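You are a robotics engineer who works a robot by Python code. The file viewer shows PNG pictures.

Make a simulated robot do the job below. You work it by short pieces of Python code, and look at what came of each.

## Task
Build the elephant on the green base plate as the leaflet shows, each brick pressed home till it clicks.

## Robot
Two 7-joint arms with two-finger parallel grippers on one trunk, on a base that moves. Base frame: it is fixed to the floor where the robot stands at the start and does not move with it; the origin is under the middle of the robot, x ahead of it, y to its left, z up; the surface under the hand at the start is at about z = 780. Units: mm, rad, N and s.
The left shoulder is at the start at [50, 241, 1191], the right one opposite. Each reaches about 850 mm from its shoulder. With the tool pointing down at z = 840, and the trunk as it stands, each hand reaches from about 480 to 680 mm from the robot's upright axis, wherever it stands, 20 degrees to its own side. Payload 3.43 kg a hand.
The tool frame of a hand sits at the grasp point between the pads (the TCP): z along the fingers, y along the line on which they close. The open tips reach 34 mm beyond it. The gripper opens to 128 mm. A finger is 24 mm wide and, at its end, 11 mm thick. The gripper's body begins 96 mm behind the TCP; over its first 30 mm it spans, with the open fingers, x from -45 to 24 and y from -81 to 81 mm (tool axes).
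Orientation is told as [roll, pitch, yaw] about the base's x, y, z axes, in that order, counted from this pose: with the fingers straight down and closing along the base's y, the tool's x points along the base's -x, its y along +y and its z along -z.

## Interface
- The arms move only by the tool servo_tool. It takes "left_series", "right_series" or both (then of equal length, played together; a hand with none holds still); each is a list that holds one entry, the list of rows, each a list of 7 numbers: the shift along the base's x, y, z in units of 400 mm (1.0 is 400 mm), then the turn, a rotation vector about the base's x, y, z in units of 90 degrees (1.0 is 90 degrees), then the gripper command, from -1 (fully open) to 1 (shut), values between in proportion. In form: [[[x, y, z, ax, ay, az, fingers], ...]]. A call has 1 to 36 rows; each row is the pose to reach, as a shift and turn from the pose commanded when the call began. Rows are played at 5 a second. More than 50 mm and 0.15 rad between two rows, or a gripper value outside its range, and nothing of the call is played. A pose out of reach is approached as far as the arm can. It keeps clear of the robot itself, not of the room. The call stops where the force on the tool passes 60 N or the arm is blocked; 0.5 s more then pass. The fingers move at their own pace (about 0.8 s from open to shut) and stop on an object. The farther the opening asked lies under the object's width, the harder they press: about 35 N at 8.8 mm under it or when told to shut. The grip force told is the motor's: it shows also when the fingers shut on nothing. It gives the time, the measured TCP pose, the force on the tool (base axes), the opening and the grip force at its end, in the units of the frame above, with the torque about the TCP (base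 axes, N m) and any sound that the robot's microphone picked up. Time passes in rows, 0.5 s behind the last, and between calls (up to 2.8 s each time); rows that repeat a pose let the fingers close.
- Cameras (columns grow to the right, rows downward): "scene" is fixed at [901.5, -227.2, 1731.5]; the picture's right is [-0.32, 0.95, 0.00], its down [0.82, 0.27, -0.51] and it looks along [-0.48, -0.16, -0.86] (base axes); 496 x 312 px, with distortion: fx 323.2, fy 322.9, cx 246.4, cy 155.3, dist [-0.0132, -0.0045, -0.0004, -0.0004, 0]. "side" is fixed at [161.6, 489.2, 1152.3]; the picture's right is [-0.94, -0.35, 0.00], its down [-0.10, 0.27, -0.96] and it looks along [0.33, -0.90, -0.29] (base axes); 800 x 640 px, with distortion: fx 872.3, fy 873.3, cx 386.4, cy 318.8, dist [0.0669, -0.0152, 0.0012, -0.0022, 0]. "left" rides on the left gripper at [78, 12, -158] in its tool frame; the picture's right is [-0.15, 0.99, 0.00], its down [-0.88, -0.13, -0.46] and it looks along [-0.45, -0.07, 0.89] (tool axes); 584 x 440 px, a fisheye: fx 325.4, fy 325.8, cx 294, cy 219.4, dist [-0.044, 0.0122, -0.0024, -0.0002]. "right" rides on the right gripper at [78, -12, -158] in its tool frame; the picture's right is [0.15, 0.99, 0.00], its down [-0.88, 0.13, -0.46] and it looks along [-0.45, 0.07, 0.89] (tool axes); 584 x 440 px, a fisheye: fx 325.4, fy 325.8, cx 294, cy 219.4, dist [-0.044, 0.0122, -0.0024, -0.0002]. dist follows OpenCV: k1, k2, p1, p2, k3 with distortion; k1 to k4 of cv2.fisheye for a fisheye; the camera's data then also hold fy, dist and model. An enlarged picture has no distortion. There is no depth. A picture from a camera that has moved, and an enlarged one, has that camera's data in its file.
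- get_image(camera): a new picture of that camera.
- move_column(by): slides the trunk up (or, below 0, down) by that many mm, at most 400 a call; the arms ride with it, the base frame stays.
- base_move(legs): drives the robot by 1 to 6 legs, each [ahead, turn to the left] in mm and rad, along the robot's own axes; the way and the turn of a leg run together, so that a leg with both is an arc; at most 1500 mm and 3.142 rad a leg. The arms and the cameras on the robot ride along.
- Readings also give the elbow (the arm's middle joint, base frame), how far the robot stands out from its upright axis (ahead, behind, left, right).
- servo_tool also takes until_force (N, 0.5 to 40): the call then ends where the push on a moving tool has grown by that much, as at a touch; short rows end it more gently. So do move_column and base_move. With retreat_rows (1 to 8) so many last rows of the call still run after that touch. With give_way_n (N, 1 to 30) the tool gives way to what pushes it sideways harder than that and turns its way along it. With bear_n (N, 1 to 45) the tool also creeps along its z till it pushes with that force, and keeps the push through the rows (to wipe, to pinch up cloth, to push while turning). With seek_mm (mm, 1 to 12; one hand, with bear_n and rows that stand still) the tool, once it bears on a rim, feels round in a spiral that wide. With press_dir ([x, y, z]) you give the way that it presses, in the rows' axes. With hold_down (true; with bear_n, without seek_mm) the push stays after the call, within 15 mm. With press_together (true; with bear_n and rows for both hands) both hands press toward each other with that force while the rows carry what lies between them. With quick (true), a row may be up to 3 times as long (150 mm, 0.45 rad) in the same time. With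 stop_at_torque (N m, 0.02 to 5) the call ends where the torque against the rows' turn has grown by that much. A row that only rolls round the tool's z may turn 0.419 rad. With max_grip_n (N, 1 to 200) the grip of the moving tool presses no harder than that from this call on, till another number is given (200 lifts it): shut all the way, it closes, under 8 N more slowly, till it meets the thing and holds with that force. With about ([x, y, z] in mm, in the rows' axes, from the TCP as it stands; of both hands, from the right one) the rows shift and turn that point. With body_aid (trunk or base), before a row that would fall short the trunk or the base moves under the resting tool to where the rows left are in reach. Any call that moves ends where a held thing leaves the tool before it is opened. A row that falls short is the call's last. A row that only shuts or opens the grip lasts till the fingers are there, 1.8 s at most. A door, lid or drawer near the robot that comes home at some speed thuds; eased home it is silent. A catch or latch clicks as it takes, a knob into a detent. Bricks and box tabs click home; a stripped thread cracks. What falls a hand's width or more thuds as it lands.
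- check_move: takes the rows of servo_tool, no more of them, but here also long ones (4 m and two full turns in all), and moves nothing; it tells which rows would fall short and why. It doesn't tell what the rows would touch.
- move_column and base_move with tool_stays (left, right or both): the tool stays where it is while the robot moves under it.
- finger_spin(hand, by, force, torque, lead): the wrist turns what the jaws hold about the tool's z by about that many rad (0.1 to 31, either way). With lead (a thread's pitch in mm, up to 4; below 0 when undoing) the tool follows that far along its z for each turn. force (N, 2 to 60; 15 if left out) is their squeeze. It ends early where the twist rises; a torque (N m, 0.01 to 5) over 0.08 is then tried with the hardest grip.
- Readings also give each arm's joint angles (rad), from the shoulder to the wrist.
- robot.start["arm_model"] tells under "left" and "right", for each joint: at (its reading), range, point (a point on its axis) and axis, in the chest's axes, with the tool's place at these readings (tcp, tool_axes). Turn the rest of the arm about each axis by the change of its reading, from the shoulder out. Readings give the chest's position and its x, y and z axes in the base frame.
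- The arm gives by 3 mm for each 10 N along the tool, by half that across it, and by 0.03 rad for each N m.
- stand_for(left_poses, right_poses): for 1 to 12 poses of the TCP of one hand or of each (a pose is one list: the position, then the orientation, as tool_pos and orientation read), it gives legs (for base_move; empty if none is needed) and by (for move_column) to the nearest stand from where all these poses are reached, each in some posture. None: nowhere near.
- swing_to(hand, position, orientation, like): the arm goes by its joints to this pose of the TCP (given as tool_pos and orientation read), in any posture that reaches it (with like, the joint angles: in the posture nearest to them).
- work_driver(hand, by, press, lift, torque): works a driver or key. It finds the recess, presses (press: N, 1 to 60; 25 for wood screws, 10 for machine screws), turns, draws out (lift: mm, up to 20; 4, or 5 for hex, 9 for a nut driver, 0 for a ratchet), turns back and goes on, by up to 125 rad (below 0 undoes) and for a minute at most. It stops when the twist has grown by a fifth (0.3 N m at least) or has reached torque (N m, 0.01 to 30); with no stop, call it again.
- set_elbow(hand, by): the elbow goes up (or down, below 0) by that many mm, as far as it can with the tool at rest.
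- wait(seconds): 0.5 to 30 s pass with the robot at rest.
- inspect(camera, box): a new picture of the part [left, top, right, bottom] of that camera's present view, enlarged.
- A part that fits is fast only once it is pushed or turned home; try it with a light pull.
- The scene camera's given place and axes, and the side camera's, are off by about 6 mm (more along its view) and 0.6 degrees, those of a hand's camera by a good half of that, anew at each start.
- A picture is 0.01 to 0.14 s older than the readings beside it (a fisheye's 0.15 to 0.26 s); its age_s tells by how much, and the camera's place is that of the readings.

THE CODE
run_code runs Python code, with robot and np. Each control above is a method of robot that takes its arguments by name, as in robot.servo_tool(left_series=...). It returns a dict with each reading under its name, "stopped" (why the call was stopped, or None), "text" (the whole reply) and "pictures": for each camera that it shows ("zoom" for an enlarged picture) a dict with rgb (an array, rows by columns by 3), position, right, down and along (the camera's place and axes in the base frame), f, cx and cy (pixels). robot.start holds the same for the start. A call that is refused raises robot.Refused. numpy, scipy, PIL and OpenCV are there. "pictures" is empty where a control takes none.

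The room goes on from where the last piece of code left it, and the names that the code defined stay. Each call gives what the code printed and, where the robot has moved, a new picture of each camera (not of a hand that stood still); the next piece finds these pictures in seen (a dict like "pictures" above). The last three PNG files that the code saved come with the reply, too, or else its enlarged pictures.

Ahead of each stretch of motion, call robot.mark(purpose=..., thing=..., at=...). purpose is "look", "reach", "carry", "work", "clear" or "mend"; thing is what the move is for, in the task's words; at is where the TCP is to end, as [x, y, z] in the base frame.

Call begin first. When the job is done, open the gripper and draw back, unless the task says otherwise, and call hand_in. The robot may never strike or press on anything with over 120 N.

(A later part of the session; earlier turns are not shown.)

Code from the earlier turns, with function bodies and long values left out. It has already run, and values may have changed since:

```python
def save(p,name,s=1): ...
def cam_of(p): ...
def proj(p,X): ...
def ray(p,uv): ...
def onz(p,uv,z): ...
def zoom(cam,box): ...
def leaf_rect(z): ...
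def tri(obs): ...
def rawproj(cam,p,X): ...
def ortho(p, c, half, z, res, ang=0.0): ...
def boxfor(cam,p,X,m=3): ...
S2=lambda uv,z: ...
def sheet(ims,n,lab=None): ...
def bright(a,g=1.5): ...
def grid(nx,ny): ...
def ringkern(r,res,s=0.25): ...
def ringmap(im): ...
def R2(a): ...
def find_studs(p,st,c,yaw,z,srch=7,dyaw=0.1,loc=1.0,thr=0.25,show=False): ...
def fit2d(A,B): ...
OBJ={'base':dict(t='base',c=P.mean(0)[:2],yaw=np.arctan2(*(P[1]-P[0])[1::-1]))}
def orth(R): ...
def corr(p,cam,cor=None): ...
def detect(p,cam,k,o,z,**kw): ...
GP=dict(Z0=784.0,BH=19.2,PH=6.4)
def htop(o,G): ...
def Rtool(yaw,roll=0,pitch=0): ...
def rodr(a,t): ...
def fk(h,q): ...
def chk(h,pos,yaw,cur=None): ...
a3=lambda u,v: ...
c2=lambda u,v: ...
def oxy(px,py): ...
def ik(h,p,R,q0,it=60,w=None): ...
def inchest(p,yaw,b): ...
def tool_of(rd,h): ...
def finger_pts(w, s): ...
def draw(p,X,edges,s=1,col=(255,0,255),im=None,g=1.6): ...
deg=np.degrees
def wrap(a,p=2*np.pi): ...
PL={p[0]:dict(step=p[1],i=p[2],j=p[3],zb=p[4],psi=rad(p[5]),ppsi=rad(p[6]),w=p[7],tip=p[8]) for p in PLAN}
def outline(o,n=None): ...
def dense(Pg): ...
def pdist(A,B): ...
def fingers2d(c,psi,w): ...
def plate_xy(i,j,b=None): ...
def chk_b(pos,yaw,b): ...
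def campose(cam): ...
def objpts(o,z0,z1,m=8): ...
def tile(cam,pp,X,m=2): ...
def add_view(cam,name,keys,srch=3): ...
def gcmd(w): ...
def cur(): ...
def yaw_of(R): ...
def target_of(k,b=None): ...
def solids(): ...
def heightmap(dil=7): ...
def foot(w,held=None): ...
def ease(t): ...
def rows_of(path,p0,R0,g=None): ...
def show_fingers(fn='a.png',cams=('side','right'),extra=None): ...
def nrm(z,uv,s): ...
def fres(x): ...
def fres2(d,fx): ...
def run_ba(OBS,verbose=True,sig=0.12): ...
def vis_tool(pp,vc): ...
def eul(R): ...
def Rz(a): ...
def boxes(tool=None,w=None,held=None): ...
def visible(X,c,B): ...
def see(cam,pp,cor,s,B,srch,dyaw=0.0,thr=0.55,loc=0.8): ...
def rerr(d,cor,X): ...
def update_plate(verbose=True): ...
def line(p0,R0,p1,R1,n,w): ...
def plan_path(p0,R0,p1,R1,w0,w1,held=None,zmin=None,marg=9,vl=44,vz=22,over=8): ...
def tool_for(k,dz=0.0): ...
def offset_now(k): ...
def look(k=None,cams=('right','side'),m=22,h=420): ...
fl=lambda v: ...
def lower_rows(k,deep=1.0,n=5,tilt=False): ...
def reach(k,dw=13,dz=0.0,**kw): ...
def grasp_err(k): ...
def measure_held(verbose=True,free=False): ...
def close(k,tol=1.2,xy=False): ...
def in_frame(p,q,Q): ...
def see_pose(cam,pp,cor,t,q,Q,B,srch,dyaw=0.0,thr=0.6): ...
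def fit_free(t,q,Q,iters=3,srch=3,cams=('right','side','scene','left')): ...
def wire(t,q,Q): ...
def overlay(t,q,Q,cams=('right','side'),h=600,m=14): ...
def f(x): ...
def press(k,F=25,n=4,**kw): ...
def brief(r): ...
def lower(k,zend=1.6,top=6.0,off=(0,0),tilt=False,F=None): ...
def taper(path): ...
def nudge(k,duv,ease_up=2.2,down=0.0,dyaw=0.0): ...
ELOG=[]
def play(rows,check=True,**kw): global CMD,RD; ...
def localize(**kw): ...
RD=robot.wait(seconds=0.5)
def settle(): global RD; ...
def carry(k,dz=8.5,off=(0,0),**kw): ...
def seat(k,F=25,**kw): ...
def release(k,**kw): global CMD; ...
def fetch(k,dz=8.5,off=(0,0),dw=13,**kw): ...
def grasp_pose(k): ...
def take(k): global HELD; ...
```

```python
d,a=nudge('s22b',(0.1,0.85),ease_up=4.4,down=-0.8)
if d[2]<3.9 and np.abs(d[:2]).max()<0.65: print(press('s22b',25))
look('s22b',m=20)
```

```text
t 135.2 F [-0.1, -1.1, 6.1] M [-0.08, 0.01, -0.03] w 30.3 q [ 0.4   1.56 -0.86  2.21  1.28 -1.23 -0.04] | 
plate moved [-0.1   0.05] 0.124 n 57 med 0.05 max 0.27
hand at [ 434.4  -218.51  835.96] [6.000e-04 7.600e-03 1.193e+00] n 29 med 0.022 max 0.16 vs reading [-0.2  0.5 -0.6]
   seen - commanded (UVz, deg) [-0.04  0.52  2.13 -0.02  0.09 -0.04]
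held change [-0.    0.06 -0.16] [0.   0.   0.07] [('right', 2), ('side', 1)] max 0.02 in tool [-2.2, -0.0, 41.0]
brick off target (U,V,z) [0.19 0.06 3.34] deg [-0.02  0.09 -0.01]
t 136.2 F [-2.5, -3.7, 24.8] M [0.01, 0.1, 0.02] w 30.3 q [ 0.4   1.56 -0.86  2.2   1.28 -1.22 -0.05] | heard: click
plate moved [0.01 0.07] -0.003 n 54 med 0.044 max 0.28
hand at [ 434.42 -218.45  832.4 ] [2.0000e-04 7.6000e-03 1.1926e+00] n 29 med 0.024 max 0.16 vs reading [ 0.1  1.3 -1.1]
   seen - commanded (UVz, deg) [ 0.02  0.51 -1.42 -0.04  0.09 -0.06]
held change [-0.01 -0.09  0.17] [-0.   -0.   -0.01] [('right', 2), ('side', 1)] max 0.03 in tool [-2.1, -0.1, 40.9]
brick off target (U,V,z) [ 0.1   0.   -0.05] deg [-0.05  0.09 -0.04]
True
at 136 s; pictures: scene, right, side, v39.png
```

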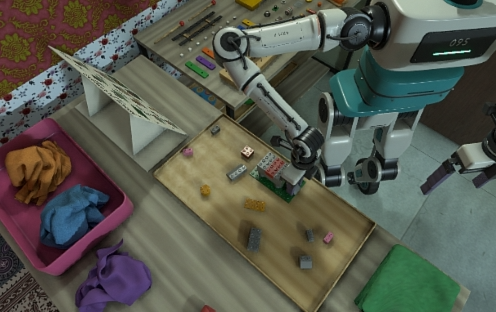

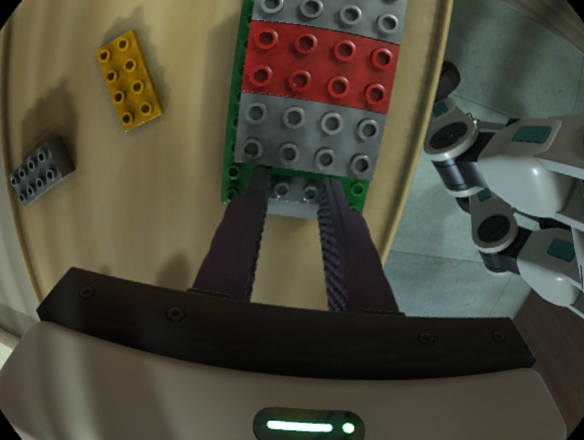

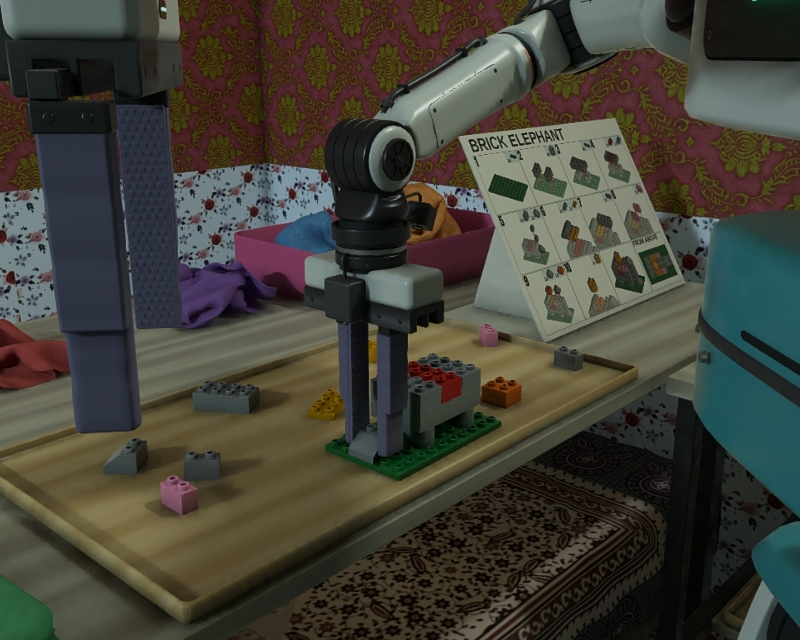

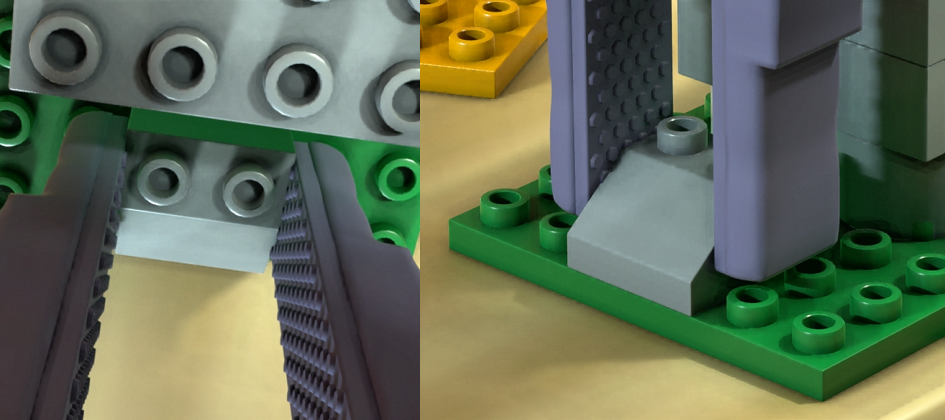

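```python
def auto(k,F=25,extra=(0,0),**kw):
    e=ELOG[-1][:2];off=0.35*e+np.array([0,0.2])+extra;print('aim',off.round(2));return seat(k,F,off=off,**kw)
PL['g12b']['tip']=5
release('s22b');fetch('g12b');look('g12b',m=20)
```

```text
t 137.3 F [0.0, -0.6, -0.5] M [-0.02, 0.01, -0.01] w 43.5 q [ 0.4   1.56 -0.86  2.21  1.27 -1.22 -0.04] | 
plate moved [-0.18  0.79] 0.033 n 51 med 0.057 max 0.33
hand at [ 433.86 -217.5   831.66] [0.0015 0.0078 1.1934] n 29 med 0.019 max 0.12 vs reading [-0.3  0.1 -1.5]
   seen - commanded (UVz, deg) [ 7.000e-01  1.420e+00 -1.146e+01  3.000e-02  1.000e-01 -1.000e-02]
height change -0.74
rows 16 top 872
t 140.8 F [-0.4, -0.8, 0.4] M [-0.02, 0.03, 0.0] w 44.5 q [ 0.72  1.01 -0.84  1.66  1.16 -1.57 -1.08] | 
hand at [ 567.78 -135.91  826.83] [-0.0035  0.0039  2.0235] n 26 med 0.022 max 0.18 vs reading [-1.3  1.2  1.2]
   seen - commanded (UVz, deg) [-0.76 -0.39  2.06 -0.3   0.    0.01]
grasp error in tool axes [ 0.64  0.44 -2.06] deg [ 0.2   0.22 -0.01] tips over floor 7.06
t 142.0 F [0.5, 0.1, 0.4] M [0.01, 0.0, 0.0] w 30.3 q [ 0.72  1.01 -0.84  1.66  1.16 -1.57 -1.08] | 
hand at [ 567.55 -135.89  824.16] [-0.0039  0.0037  2.0235] n 23 med 0.02 max 0.09 vs reading [-1.5  1.1 -1.4]
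   seen - commanded (UVz, deg) [-0.81 -0.17 -0.61 -0.31 -0.02  0.01]
held change [-0.03  0.12 -0.08] [ 0.   -0.   -0.44] [('right', 2)] max 0.08 in tool [-0.8, -0.0, 39.1]
rows 15 top 875
t 145.2 F [0.2, 0.1, 0.4] M [-0.01, 0.0, 0.02] w 30.3 q [ 0.37  1.65 -0.78  2.25  1.35 -1.21 -0.07] | 
plate moved [0.03 0.01] -0.019 n 55 med 0.049 max 0.28
hand at [ 431.52 -224.49  858.07] [-0.0013  0.0034  1.2048] n 32 med 0.024 max 0.15 vs reading [-1.   0.6 -0.3]
   seen - commanded (UVz, deg) [-0.38 -0.04 -0.26  0.14 -0.02  0.15]
held change [0.04 0.18 0.01] [-0.   -0.    0.44] [('right', 2), ('side', 1)] max 0.05 in tool [-1.0, 0.0, 39.1]
brick off target (U,V,z) [-0.22  0.04  8.25] deg [ 0.14 -0.02  0.61]
at 146 s; pictures: scene, right, side, v40.png
```

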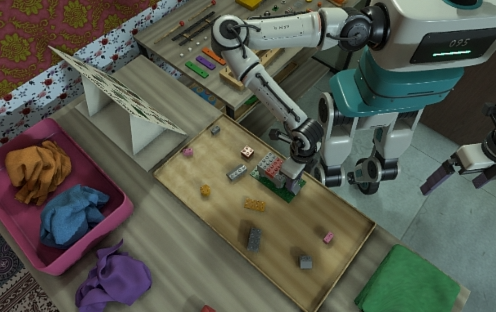

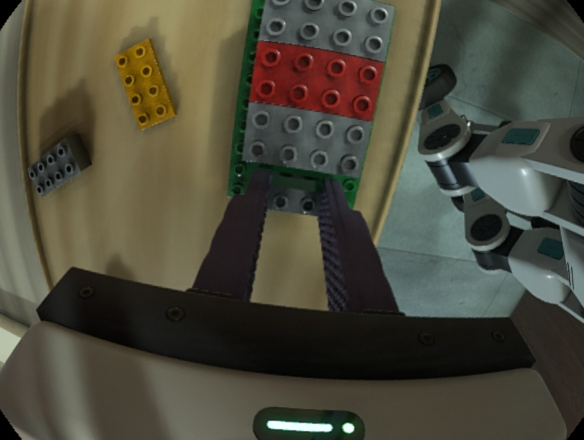

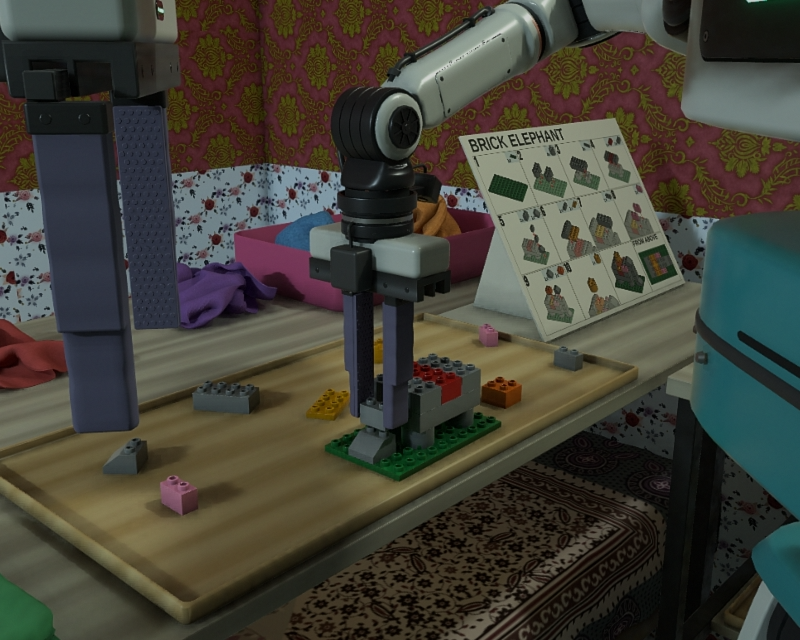

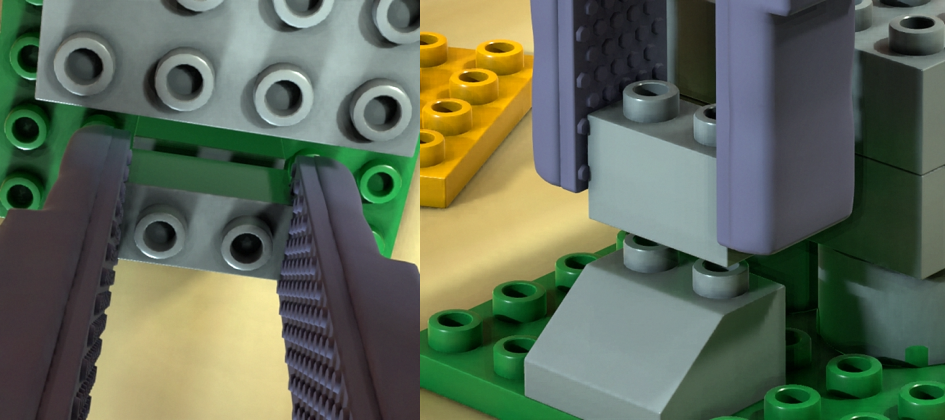

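```python
auto('g12b',F=20);look('g12b',m=20)
```

```text
aim [-0.13  0.19]
t 146.7 F [-0.4, -0.5, 4.0] M [0.0, 0.05, -0.02] w 30.3 q [ 0.36  1.64 -0.79  2.24  1.34 -1.2  -0.06] | 
plate moved [ 0.08 -0.34] -0.146 n 54 med 0.051 max 0.23
hand at [ 431.92 -224.56  853.49] [-0.0012  0.0023  1.1952] n 30 med 0.022 max 0.13 vs reading [-0.2  1.3 -0.4]
   seen - commanded (UVz, deg) [-0.34 -0.59  2.2   0.15 -0.08  0.21]
held change [ 0.02  0.14 -0.32] [ 0.    0.   -0.08] [('right', 2), ('side', 1)] max 0.08 in tool [-1.1, 0.0, 39.4]
asked UV [0.09 0.16] missed by [-0.01 -0.56]
brick off target (U,V,z) [0.33 0.01 3.34] deg [ 0.15 -0.08  0.13]
t 147.7 F [-2.9, -2.5, 20.7] M [-0.01, 0.2, -0.05] w 30.3 q [ 0.35  1.62 -0.79  2.23  1.33 -1.2  -0.06] | heard: click
plate moved [ 0.01 -0.01] 0.006 n 55 med 0.038 max 0.34
hand at [ 431.9  -224.49  849.91] [-0.0019  0.0038  1.1952] n 30 med 0.023 max 0.11 vs reading [-1.2 -0.3 -1.3]
   seen - commanded (UVz, deg) [-0.34 -0.57 -1.37  0.11  0.    0.21]
held change [-0.01 -0.08  0.21] [-0.   -0.    0.06] [('right', 2), ('side', 1)] max 0.04 in tool [-1.0, 0.0, 39.2]
brick off target (U,V,z) [ 0.26  0.01 -0.02] deg [0.11 0.   0.18]
click True
at 148 s; pictures: scene, right, side, v41.png
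```

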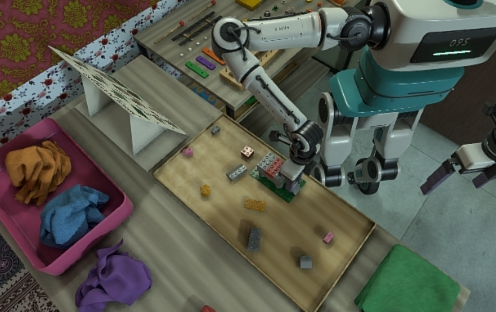

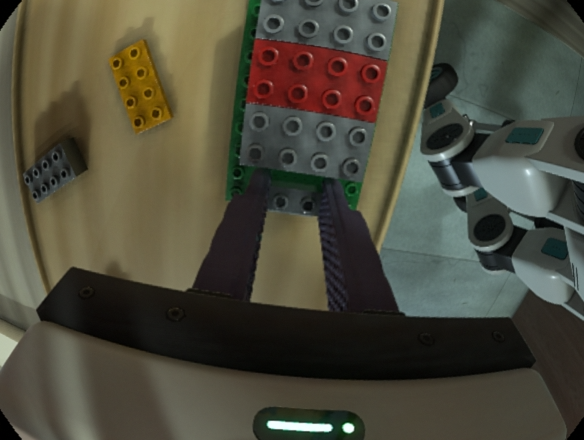

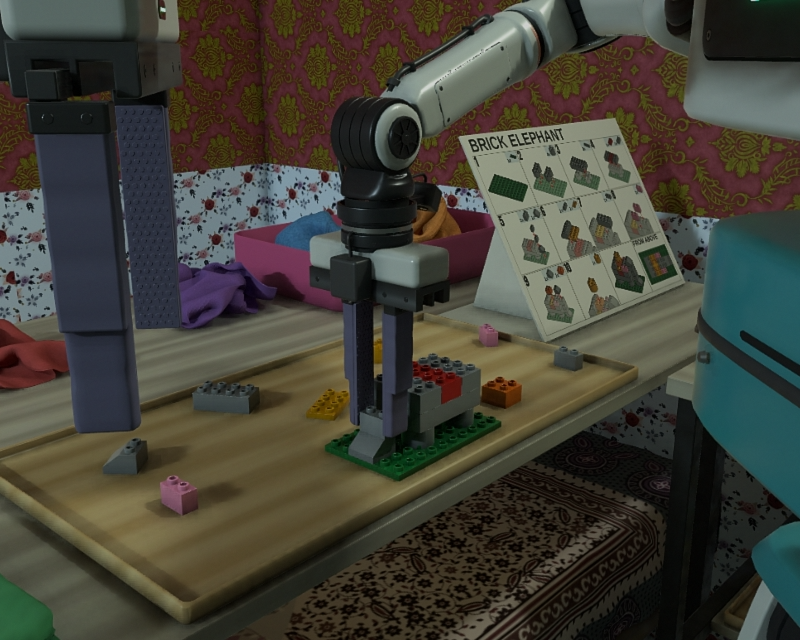

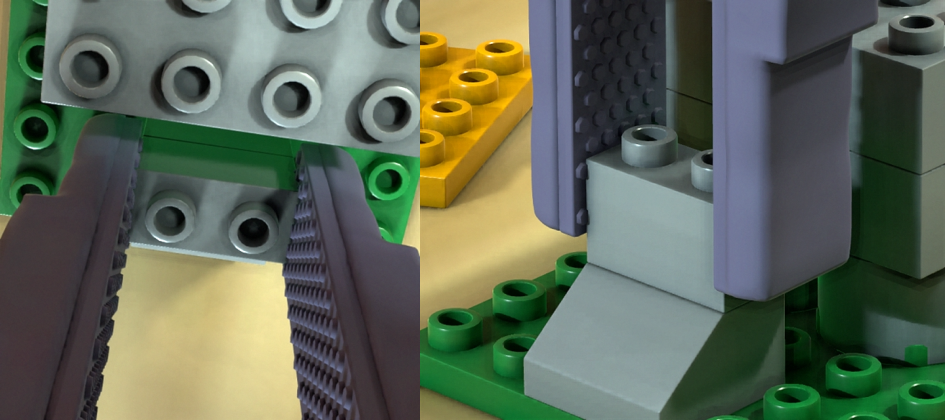

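```python
PL['g12a']['tip']=5
def auto(k,F=25,extra=(0,0),**kw):
    e=ELOG[-1][:2];off=0.35*e+np.array([0,0.35])+extra;print('aim',off.round(2));return seat(k,F,off=off,**kw)
release('g12b');fetch('g12a');look('g12a',m=20)
```

```text
t 149.0 F [0.4, 0.5, 0.1] M [-0.03, 0.01, 0.0] w 43.4 q [ 0.35  1.63 -0.79  2.24  1.33 -1.2  -0.06] | 
plate moved [-0.38  0.3 ] 0.241 n 52 med 0.051 max 0.32
hand at [ 431.96 -224.68  849.83] [-0.0021  0.0058  1.1949] n 23 med 0.027 max 0.12 vs reading [-1.1 -0.3 -1.5]
   seen - commanded (UVz, deg) [-0.58 -0.7  -9.22  0.1   0.12  0.19]
height change -0.09
rows 20 top 911
t 153.3 F [-0.7, 0.1, 0.1] M [-0.04, 0.02, -0.01] w 44.5 q [ 0.86  2.26 -1.93  1.86  1.91 -0.59 -1.3 ] | 
hand at [ 301.31 -535.98  826.22] [-0.0027 -0.0064  1.0845] n 4 med 0.025 max 0.06 vs reading [0.9 2.  0.8]
   seen - commanded (UVz, deg) [-0.92 -0.19  1.46 -0.19 -0.35 -0.33]
grasp error in tool axes [ 1.15 -0.17 -1.45] deg [ 0.16 -0.37  0.33] tips over floor 6.45
t 154.3 F [0.8, 0.3, 1.1] M [-0.02, 0.03, 0.0] w 30.3 q [ 0.86  2.26 -1.93  1.86  1.91 -0.59 -1.3 ] | 
hand at [ 300.32 -536.21  825.22] [-0.0025 -0.0053  1.0846] n 2 med 0.027 max 0.03 vs reading [-0.2  1.8 -0.3]
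   seen - commanded (UVz, deg) [-1.54  0.66  0.45 -0.18 -0.29 -0.32]
held change [-0.03  0.08  0.01] [ 0.    0.   -0.73] [('right', 2)] max 0.01 in tool [-1.7, 0.1, 40.1]
rows 18 top 915
t 158.0 F [0.8, 0.1, -0.5] M [0.0, 0.05, -0.03] w 30.4 q [ 0.33  1.71 -0.71  2.28  1.42 -1.19 -0.07] | 
plate moved [-0.    0.02] 0.018 n 57 med 0.047 max 0.32
hand at [ 430.83 -224.73  878.38] [-0.0075 -0.0097  1.1979] n 26 med 0.032 max 0.14 vs reading [-0.8  1.3 -0.6]
   seen - commanded (UVz, deg) [ 0.67  0.05 -0.13 -0.28 -0.25 -0.28]
held change [-0.08 -0.46  1.02] [-0.   -0.    0.49] [('right', 2), ('side', 1)] max 0.04 in tool [-1.2, -0.0, 39.0]
brick off target (U,V,z) [ 0.2  -0.07  9.4 ] deg [-0.28 -0.25  0.2 ]
at 159 s; pictures: scene, right, side, v42.png
```

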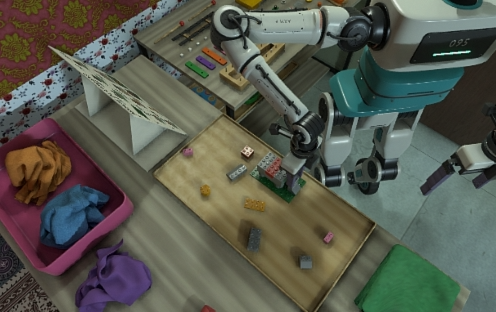

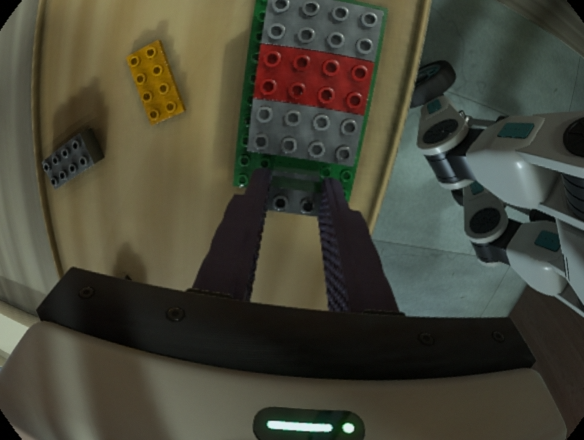

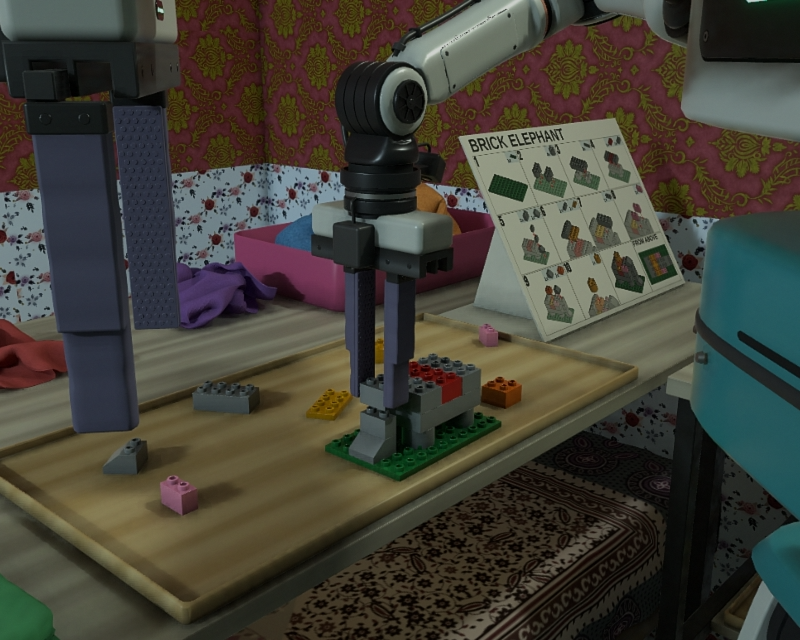

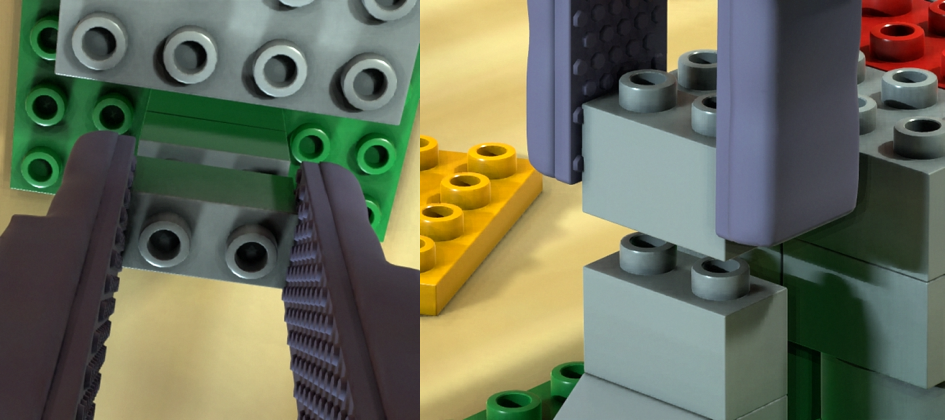

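```python
auto('g12a',F=20,extra=(-0.1,0));look('g12a',m=20)
```

```text
aim [0.14 0.37]
t 159.8 F [-1.2, 0.0, 8.1] M [-0.06, -0.07, -0.02] w 30.4 q [ 0.32  1.7  -0.71  2.28  1.4  -1.19 -0.06] | 
plate moved [0.   0.01] -0.001 n 56 med 0.051 max 0.33
hand at [ 429.76 -224.97  873.17] [-0.008  -0.0105  1.1963] n 24 med 0.027 max 0.09 vs reading [-0.1 -0.3 -0.5]
   seen - commanded (UVz, deg) [ 0.15  0.49  2.85 -0.31 -0.3  -0.18]
held change [-0.02  0.02 -0.06] [-0.   -0.   -0.08] [('right', 2), ('side', 1)] max 0.05 in tool [-1.2, -0.0, 39.1]
asked UV [-0.06  0.45] missed by [-0.55  0.46]
brick off target (U,V,z) [-0.38  0.84  4.12] deg [-0.32 -0.3   0.03]
NOT ENTERED
at 160 s; pictures: scene, right, side, v43.png
```

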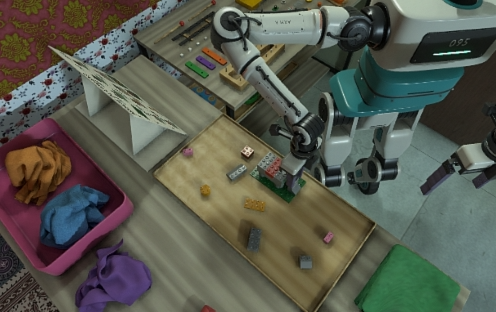

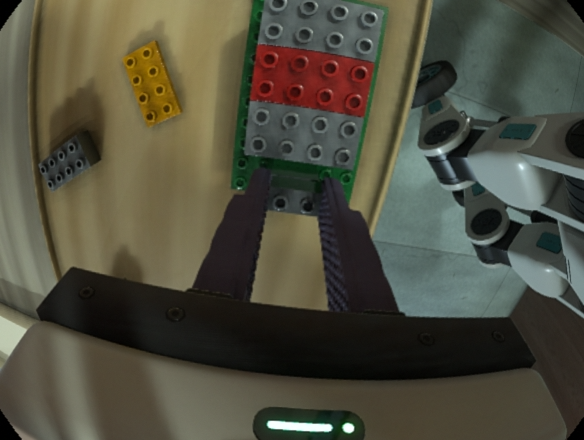

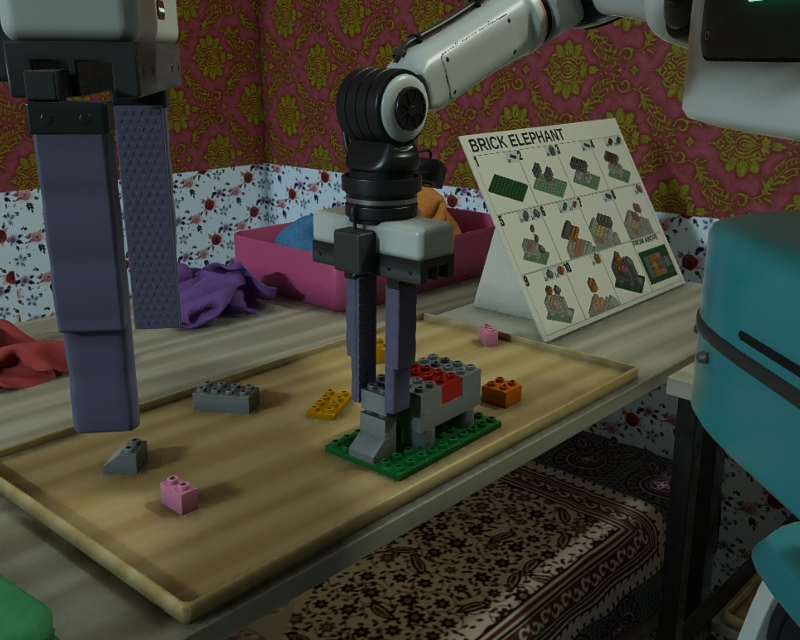

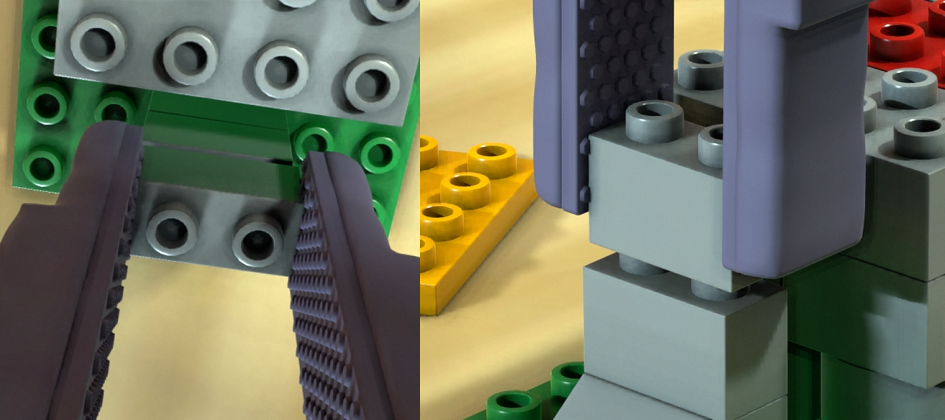

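```python
def finish(k,F,tries=2):
    d,a=offset_now(k)
    for i in range(tries):
        if d[2]<3.9 and np.abs(d[:2]).max()<0.65: break
        if np.abs(d[:2]).max()>2 or d[2]>5.5: print('STOP');return False
        d,a=nudge(k,-d[:2],ease_up=max(RD['right_ft_force'][2],2)*0.375+0.3,down=0.0 if RD['right_ft_force'][2]>5 else 1.0)
    if not(d[2]<3.9 and np.abs(d[:2]).max()<0.65): print('NOT ENTERED');return False
    ok=press(k,F);print('click',ok);return ok
def auto(k,F=25,extra=(0,0),**kw):
    tv=R2(OBJ['base']['yaw']).T@(target_of(k)['c']-OBJ[k]['c']);tv/=np.linalg.norm(tv)
    off=0.2*ELOG[-1][:2]+0.35*tv+extra;print('travel',tv.round(2),'aim',off.round(2));kw.setdefault('zend',1.4)
    lower(k,off=off,**kw);return finish(k,F)
finish('g12a',20);look('g12a',m=20)
```

```text
brick off target (U,V,z) [-0.38  0.84  4.12] deg [-0.32 -0.3   0.03]
t 160.8 F [-3.3, -1.0, 10.8] M [0.09, 0.12, 0.04] w 30.4 q [ 0.32  1.7  -0.71  2.27  1.41 -1.19 -0.08] | 
plate moved [ 0.03 -0.19] -0.025 n 57 med 0.055 max 0.31
hand at [ 430.75 -225.81  873.32] [-0.0013 -0.0046  1.1969] n 24 med 0.03 max 0.11 vs reading [ 0.2  1.2 -1.5]
   seen - commanded (UVz, deg) [-0.88  0.37  3.01  0.07  0.04 -0.14]
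held change [ 0.    0.02 -0.03] [-0.   -0.   -0.05] [('right', 2), ('side', 1)] max 0.05 in tool [-1.2, -0.0, 39.1]
brick off target (U,V,z) [-0.85  0.    4.24] deg [0.07 0.04 0.04]
t 161.9 F [-0.2, -1.3, 5.4] M [0.0, 0.04, -0.01] w 30.4 q [ 0.32  1.69 -0.71  2.27  1.4  -1.2  -0.07] | 
plate moved [0.29 0.14] -0.137 n 56 med 0.054 max 0.33
hand at [ 431.59 -224.77  872.24] [-0.0026 -0.0064  1.1967] n 24 med 0.032 max 0.12 vs reading [-0.4  1.  -0.9]
   seen - commanded (UVz, deg) [-0.38 -0.09  1.92 -0.01 -0.06 -0.15]
held change [ 0.02  0.11 -0.25] [ 0.    0.   -0.02] [('right', 2), ('side', 1)] max 0.11 in tool [-1.3, 0.0, 39.4]
brick off target (U,V,z) [ 0.37 -0.09  2.91] deg [-0.01 -0.06  0.15]
t 162.8 F [-1.6, -2.5, 19.7] M [0.0, 0.2, -0.01] w 30.4 q [ 0.32  1.68 -0.71  2.26  1.39 -1.2  -0.07] | heard: click
plate moved [ 0.03 -0.01] -0.005 n 55 med 0.043 max 0.32
hand at [ 431.61 -224.68  869.05] [-0.0034 -0.0043  1.1967] n 23 med 0.027 max 0.12 vs reading [ 0.3  0.1 -1.2]
   seen - commanded (UVz, deg) [-0.38 -0.11 -1.27 -0.05  0.06 -0.15]
held change [-0.02 -0.1   0.23] [-0.   -0.   -0.03] [('right', 2), ('side', 1)] max 0.06 in tool [-1.2, -0.0, 39.1]
brick off target (U,V,z) [ 0.27 -0.09 -0.06] deg [-0.06  0.06  0.12]
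click True
at 163 s; pictures: scene, right, side, v44.png
```

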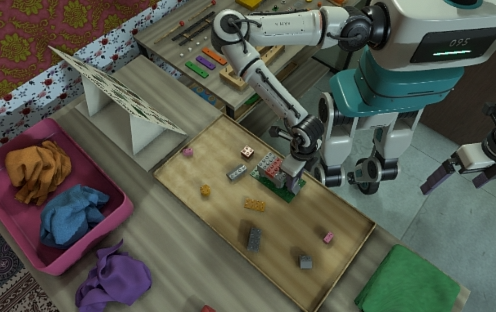

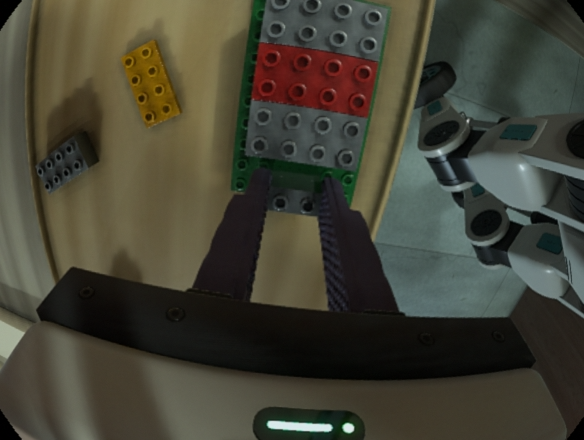

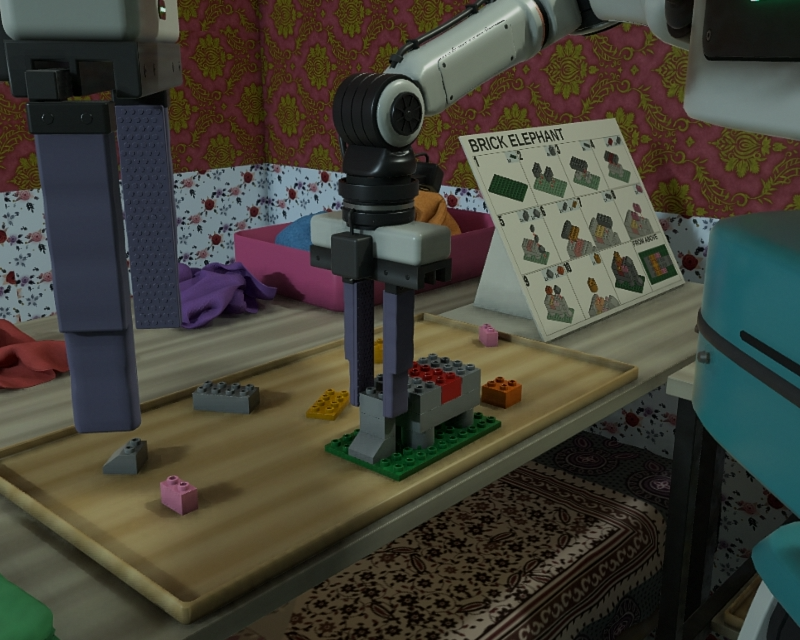

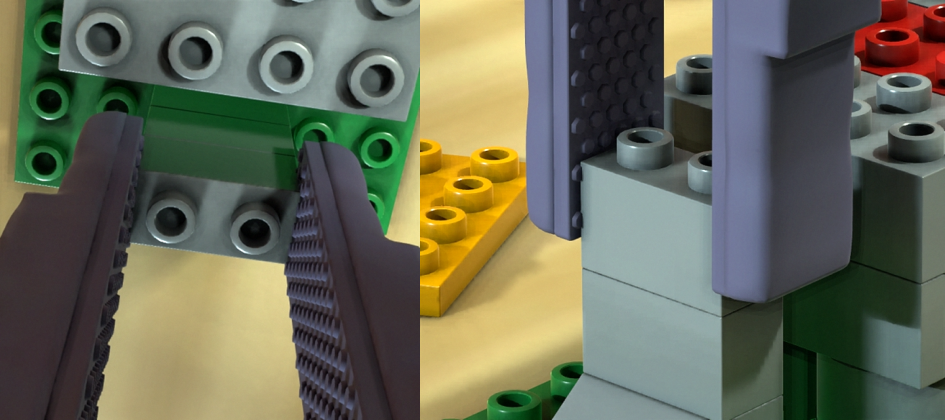

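```python
PL['s24'].update(tip=4,dx=-2);print(OBJ['base'],deg(target_of('s24')['yaw']))
F_=fingers2d(grasp_pose('s24')[0][:2],PL['s24']['psi'],77);print([round(min(pdist(f,outline(OBJ[m])) for f in F_),1) for m in('base','or')])
release('g12a');fetch('s24');look('s24',m=14)
```

```text
{'t': 'base', 'c': array([ 411.41454329, -275.68742184]), 'yaw': np.float64(1.192975853303891)} -21.64751854466902
[13.7, 13.0]
t 163.9 F [-0.9, -0.6, -1.1] M [-0.01, -0.01, 0.02] w 43.5 q [ 0.31  1.68 -0.71  2.27  1.39 -1.19 -0.07] | 
plate moved [-0.22  0.26] 0.137 n 56 med 0.058 max 0.25
hand at [ 431.46 -224.56  868.5 ] [-0.0041 -0.0046  1.1973] n 25 med 0.027 max 0.25 vs reading [-0.6  2.7 -0.7]
   seen - commanded (UVz, deg) [-0.32  0.06 -9.21 -0.09  0.04 -0.12]
height change -0.55
rows 16 top 911
t 167.4 F [-0.1, 0.2, -0.3] M [0.03, 0.0, 0.02] w 76.9 q [ 0.42  1.96 -1.26  1.93  1.7  -0.71 -0.58] | 
hand at [ 437.22 -408.42  824.79] [-0.0047 -0.0047  1.0132] n 18 med 0.04 max 0.2 vs reading [ 0.2 -0.5  0.3]
   seen - commanded (UVz, deg) [ 0.97 -1.66  1.02 -0.31 -0.22  0.16]
grasp error in tool axes [-1.07 -1.27 -1.02] deg [ 0.27 -0.27 -0.16] tips over floor 5.02
t 168.6 F [0.5, 0.9, -0.2] M [-0.02, 0.0, 0.03] w 62.7 q [ 0.42  1.96 -1.26  1.93  1.7  -0.71 -0.58] | 
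hand at [ 437.33 -408.49  823.25] [-0.0049 -0.0031  1.0136] n 13 med 0.042 max 0.17 vs reading [ 0.4 -0.6 -1.4]
   seen - commanded (UVz, deg) [ 0.88 -1.79 -0.52 -0.31 -0.12  0.19]
held change [ 0.12  0.3  -0.37] [-0.01 -0.01 -0.2 ] [('right', 4), ('scene', 1)] max 0.13 in tool [2.9, 0.1, 38.4]
rows 13 top 911
t 171.3 F [-0.7, -0.7, -0.7] M [0.0, -0.02, -0.01] w 62.7 q [ 0.44  2.13 -1.07  2.33  1.62 -0.83 -0.42] | 
plate moved [0.04 0.03] 0.036 n 63 med 0.074 max 0.28
hand at [ 394.28 -317.09  895.2 ] [-0.0049 -0.0132  1.1997] n 23 med 0.027 max 0.54 vs reading [-0.4  1.1 -0.8]
   seen - commanded (UVz, deg) [ 0.7   0.32 -0.9  -0.01 -0.58 -0.14]
held change [-0.02 -0.28  0.53] [0.01 0.01 0.12] [('right', 4), ('side', 3)] max 0.1 in tool [3.1, -0.0, 37.9]
brick off target (U,V,z) [0.38 0.31 8.09] deg [-0.   -0.58 -0.05]
at 172 s; pictures: scene, right, side, v45.png
```

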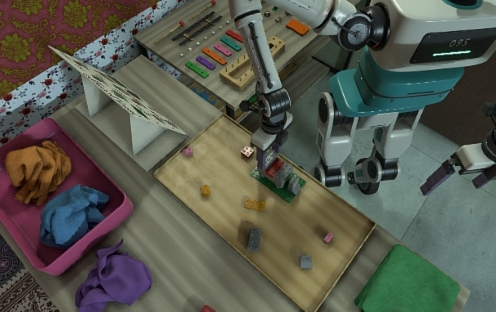

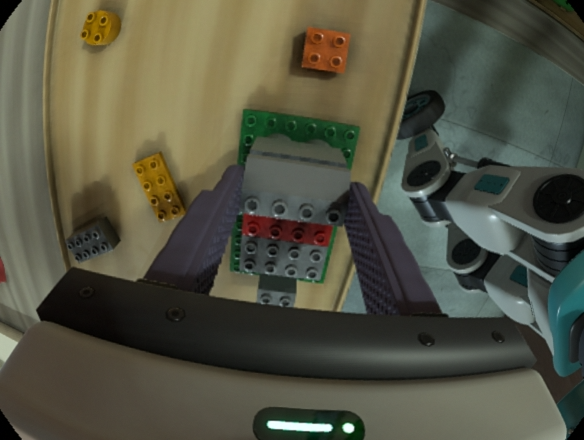

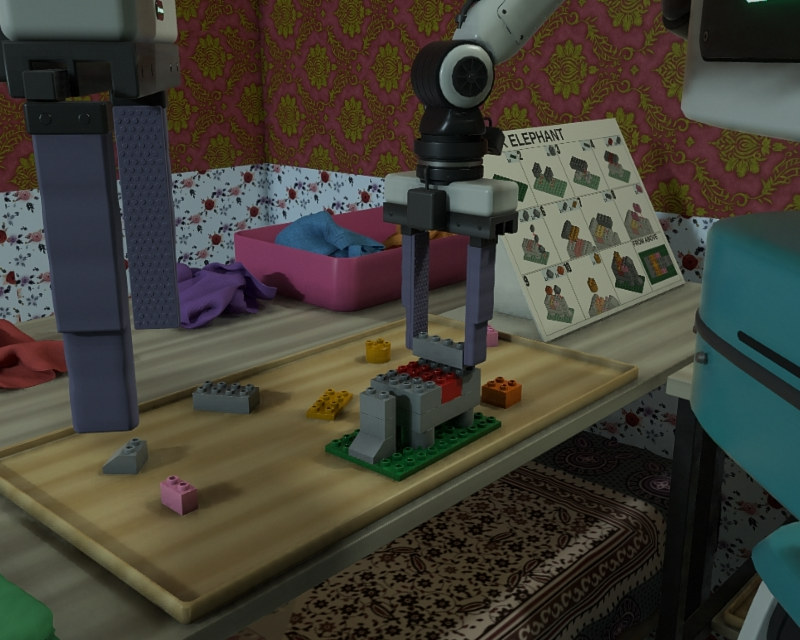

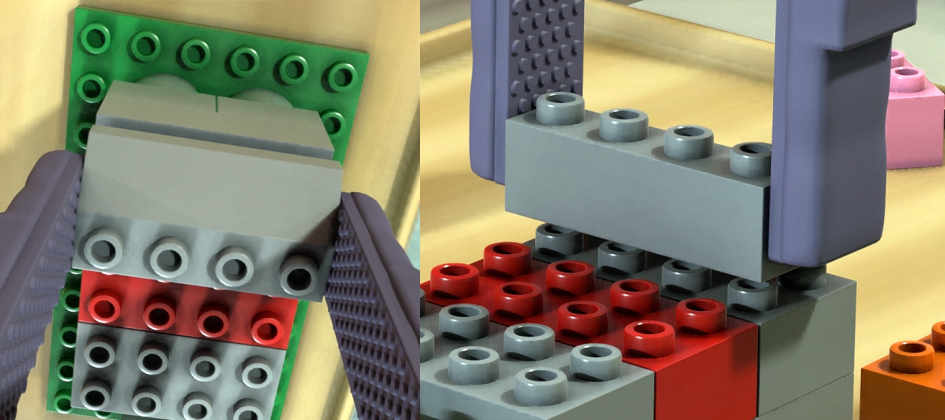

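```python
auto('s24',F=32,extra=(-0.15,-0.15));look('s24',m=14)
```

```text
travel [0.7  0.72] aim [0.23 0.17]
t 172.8 F [-0.5, -0.2, 6.0] M [-0.07, 0.0, 0.03] w 62.7 q [ 0.43  2.12 -1.08  2.32  1.6  -0.82 -0.41] | 
plate moved [ 0.15 -0.16] 0.097 n 64 med 0.069 max 0.27
hand at [ 394.55 -317.63  890.59] [-0.0064 -0.0113  1.2009] n 23 med 0.041 max 0.51 vs reading [-1.2  0.8 -0.8]
   seen - commanded (UVz, deg) [ 0.36 -0.04  1.18 -0.09 -0.47 -0.12]
held change [ 0.01 -0.03 -0.01] [-0.   -0.   -0.01] [('right', 4), ('side', 2)] max 0.12 in tool [3.1, -0.0, 37.9]
asked UV [-0.15 -0.14] missed by [-0.25 -0.31]
brick off target (U,V,z) [-0.02  0.06  3.48] deg [-0.09 -0.47 -0.09]
brick off target (U,V,z) [-0.02  0.06  3.48] deg [-0.09 -0.47 -0.09]
t 173.8 F [-2.9, -0.9, 29.7] M [-0.05, 0.26, 0.01] w 62.7 q [ 0.42  2.1  -1.07  2.31  1.58 -0.82 -0.4 ] | heard: click
plate moved [0.   0.01] -0.01 n 64 med 0.059 max 0.25
hand at [ 394.47 -317.49  887.14] [-0.0102 -0.0058  1.2018] n 23 med 0.042 max 0.39 vs reading [-0.2  0.4 -0.7]
   seen - commanded (UVz, deg) [ 0.24 -0.08 -2.27 -0.31 -0.16 -0.08]
held change [ 0.04  0.1  -0.17] [0.   0.02 0.01] [('right', 4), ('side', 3)] max 0.08 in tool [3.0, -0.0, 38.1]
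brick off target (U,V,z) [-0.04  0.02 -0.12] deg [-0.29 -0.16 -0.02]
click True
at 174 s; pictures: scene, right, side, v46.png
```

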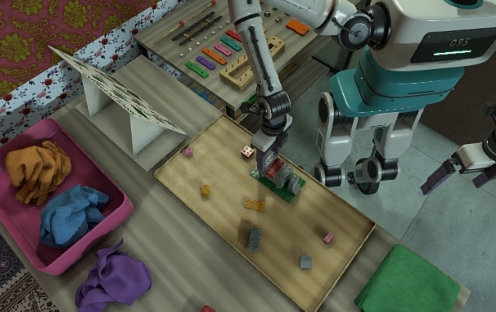

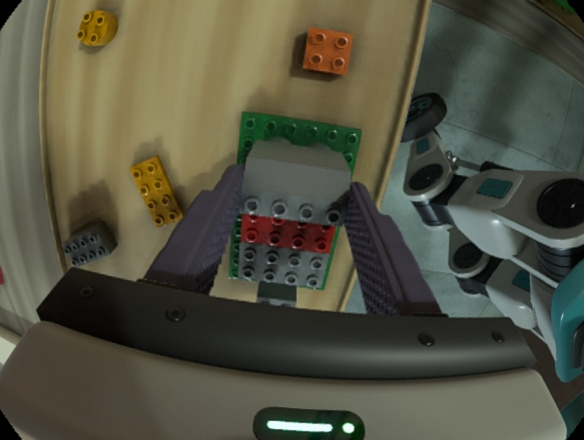

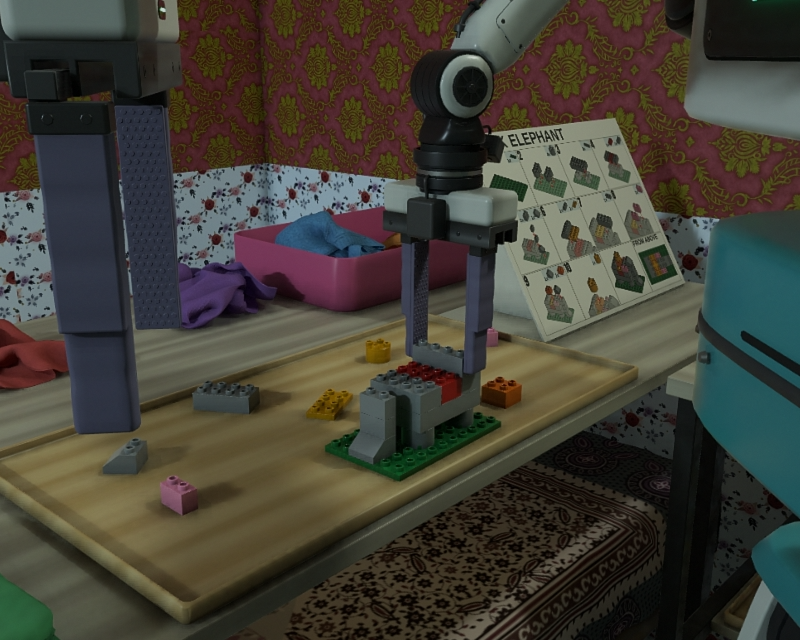

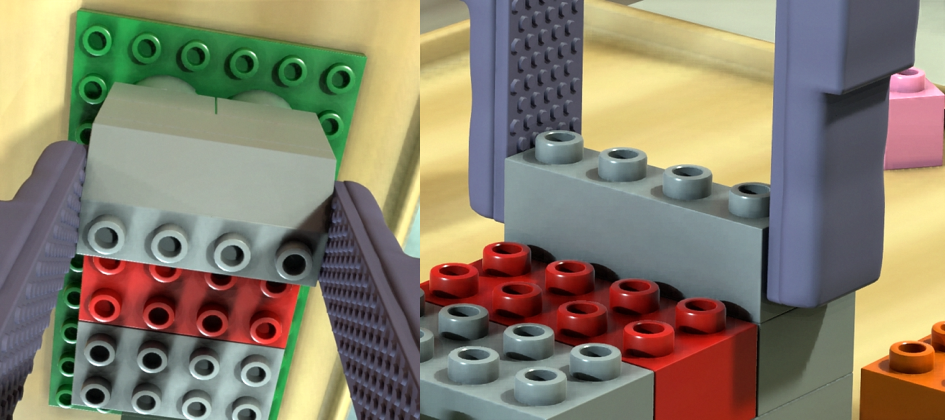

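```python
PL['yp'].update(tip=1.8)
release('s24');reach('yp',over=10,marg=11,vz=20);settle();localize();grasp_err('yp');look(dict(OBJ['yp'],z=GP['Z0']),m=20)
```

```text
t 174.9 F [0.6, 1.1, 0.3] M [0.01, 0.0, 0.0] w 74.8 q [ 0.42  2.11 -1.07  2.32  1.58 -0.82 -0.39] | 
plate moved [-0.02 -0.11] 0.001 n 67 med 0.071 max 0.25
hand at [ 394.59 -317.58  887.24] [-0.0077 -0.004   1.2029] n 27 med 0.064 max 0.37 vs reading [-0.   0.5 -0.8]
   seen - commanded (UVz, deg) [ 1.400e-01 -1.200e-01 -1.331e+01 -1.700e-01 -5.000e-02 -1.000e-02]
height change 0.1
rows 19 top 928
t 179.1 F [0.3, 0.1, 0.4] M [0.01, 0.0, 0.04] w 75.8 q [ 0.2   1.61 -0.67  1.77  1.52 -1.09  0.57] | 
hand at [ 524.44 -319.05  821.4 ] [ 0.0059 -0.0008  0.0765] n 32 med 0.04 max 0.17 vs reading [-1.1  1.8 -1. ]
   seen - commanded (UVz, deg) [ 0.74 -0.86 -0.17  0.1  -0.32  0.01]
grasp error in tool axes [-1.06  0.06  0.17] deg [-0.34 -0.05 -0.01] tips over floor 1.63
hand at [ 524.56 -319.71  821.  ] [ 0.0053 -0.0013  0.0767] n 32 med 0.03 max 0.16 vs reading [-0.8  1.2 -1.5]
   seen - commanded (UVz, deg) [ 0.16 -1.24 -0.57  0.07 -0.31  0.02]
grasp error in tool axes [-1.14 -0.61  0.57] deg [-0.3  -0.07 -0.02] tips over floor 1.23
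at 180 s; pictures: scene, right, side, v47.png
```

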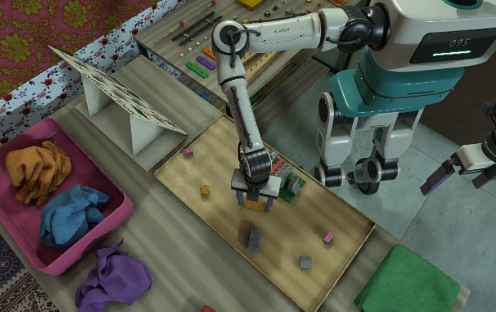

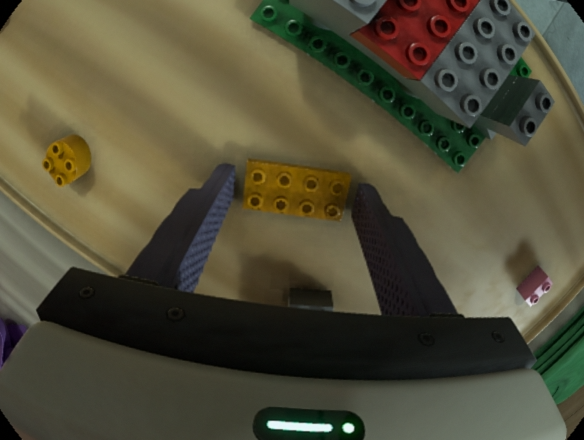

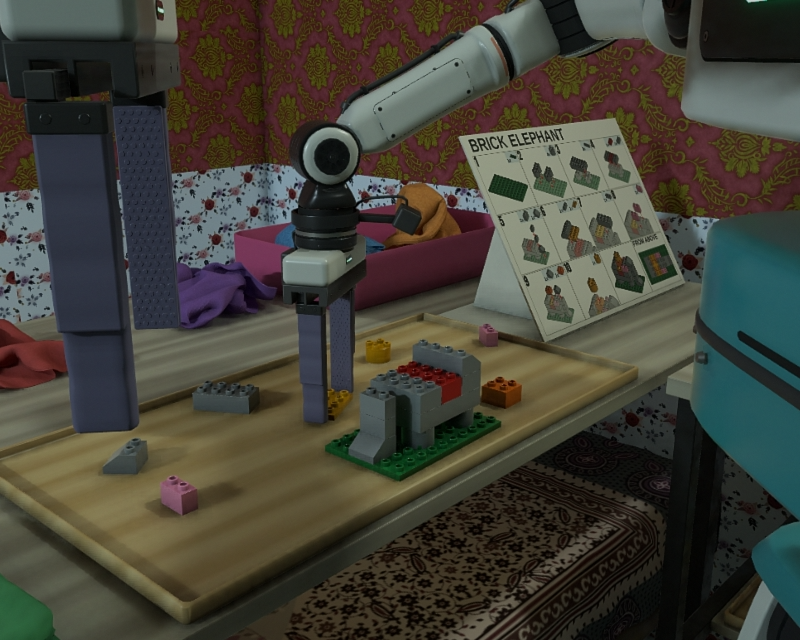

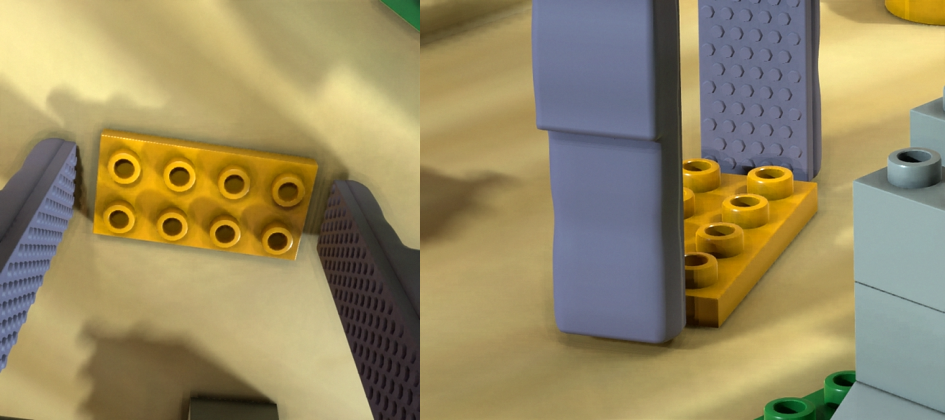

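```python
close('yp',tol=9);assert 61<RD['right_gripper_width']<63.5
carry('yp',off=(4,0));look('yp',m=14)
```

```text
t 180.8 F [-0.3, 0.0, -1.4] M [-0.01, -0.01, 0.01] w 62.7 q [ 0.2   1.62 -0.67  1.78  1.52 -1.09  0.57] | 
hand at [ 524.58 -319.57  821.1 ] [ 0.005  -0.0016  0.0779] n 24 med 0.027 max 0.12 vs reading [-0.8  1.3 -1.5]
   seen - commanded (UVz, deg) [ 0.29 -1.23 -0.46  0.04 -0.3   0.09]
held change [0.14 0.03 0.13] [-0.01  0.01  0.01] [('right', 8), ('side', 3), ('scene', 4)] max 0.11 in tool [1.1, 0.0, 35.8]
rows 19 top 930
t 184.7 F [-0.6, 0.4, -0.6] M [0.05, 0.0, -0.01] w 62.7 q [ 0.37  2.03 -0.91  2.31  1.59 -0.92 -0.3 ] | 
plate moved [ 0.01 -0.02] 0.004 n 49 med 0.066 max 0.25
hand at [ 408.21 -285.95  892.81] [ 0.0082 -0.0051  1.1964] n 17 med 0.032 max 0.1 vs reading [ 0.   0.9 -0.9]
   seen - commanded (UVz, deg) [ 0.38 -0.49 -0.66  0.18 -0.19 -0.14]
held change [ 0.06 -0.21  0.34] [ 0.   -0.01 -0.09] [('right', 8), ('side', 6)] max 0.17 in tool [1.3, -0.1, 35.5]
brick off target (U,V,z) [ 4.21 -0.61  8.18] deg [ 0.17 -0.2  -0.23]
at 185 s; pictures: scene, right, side, v48.png
```

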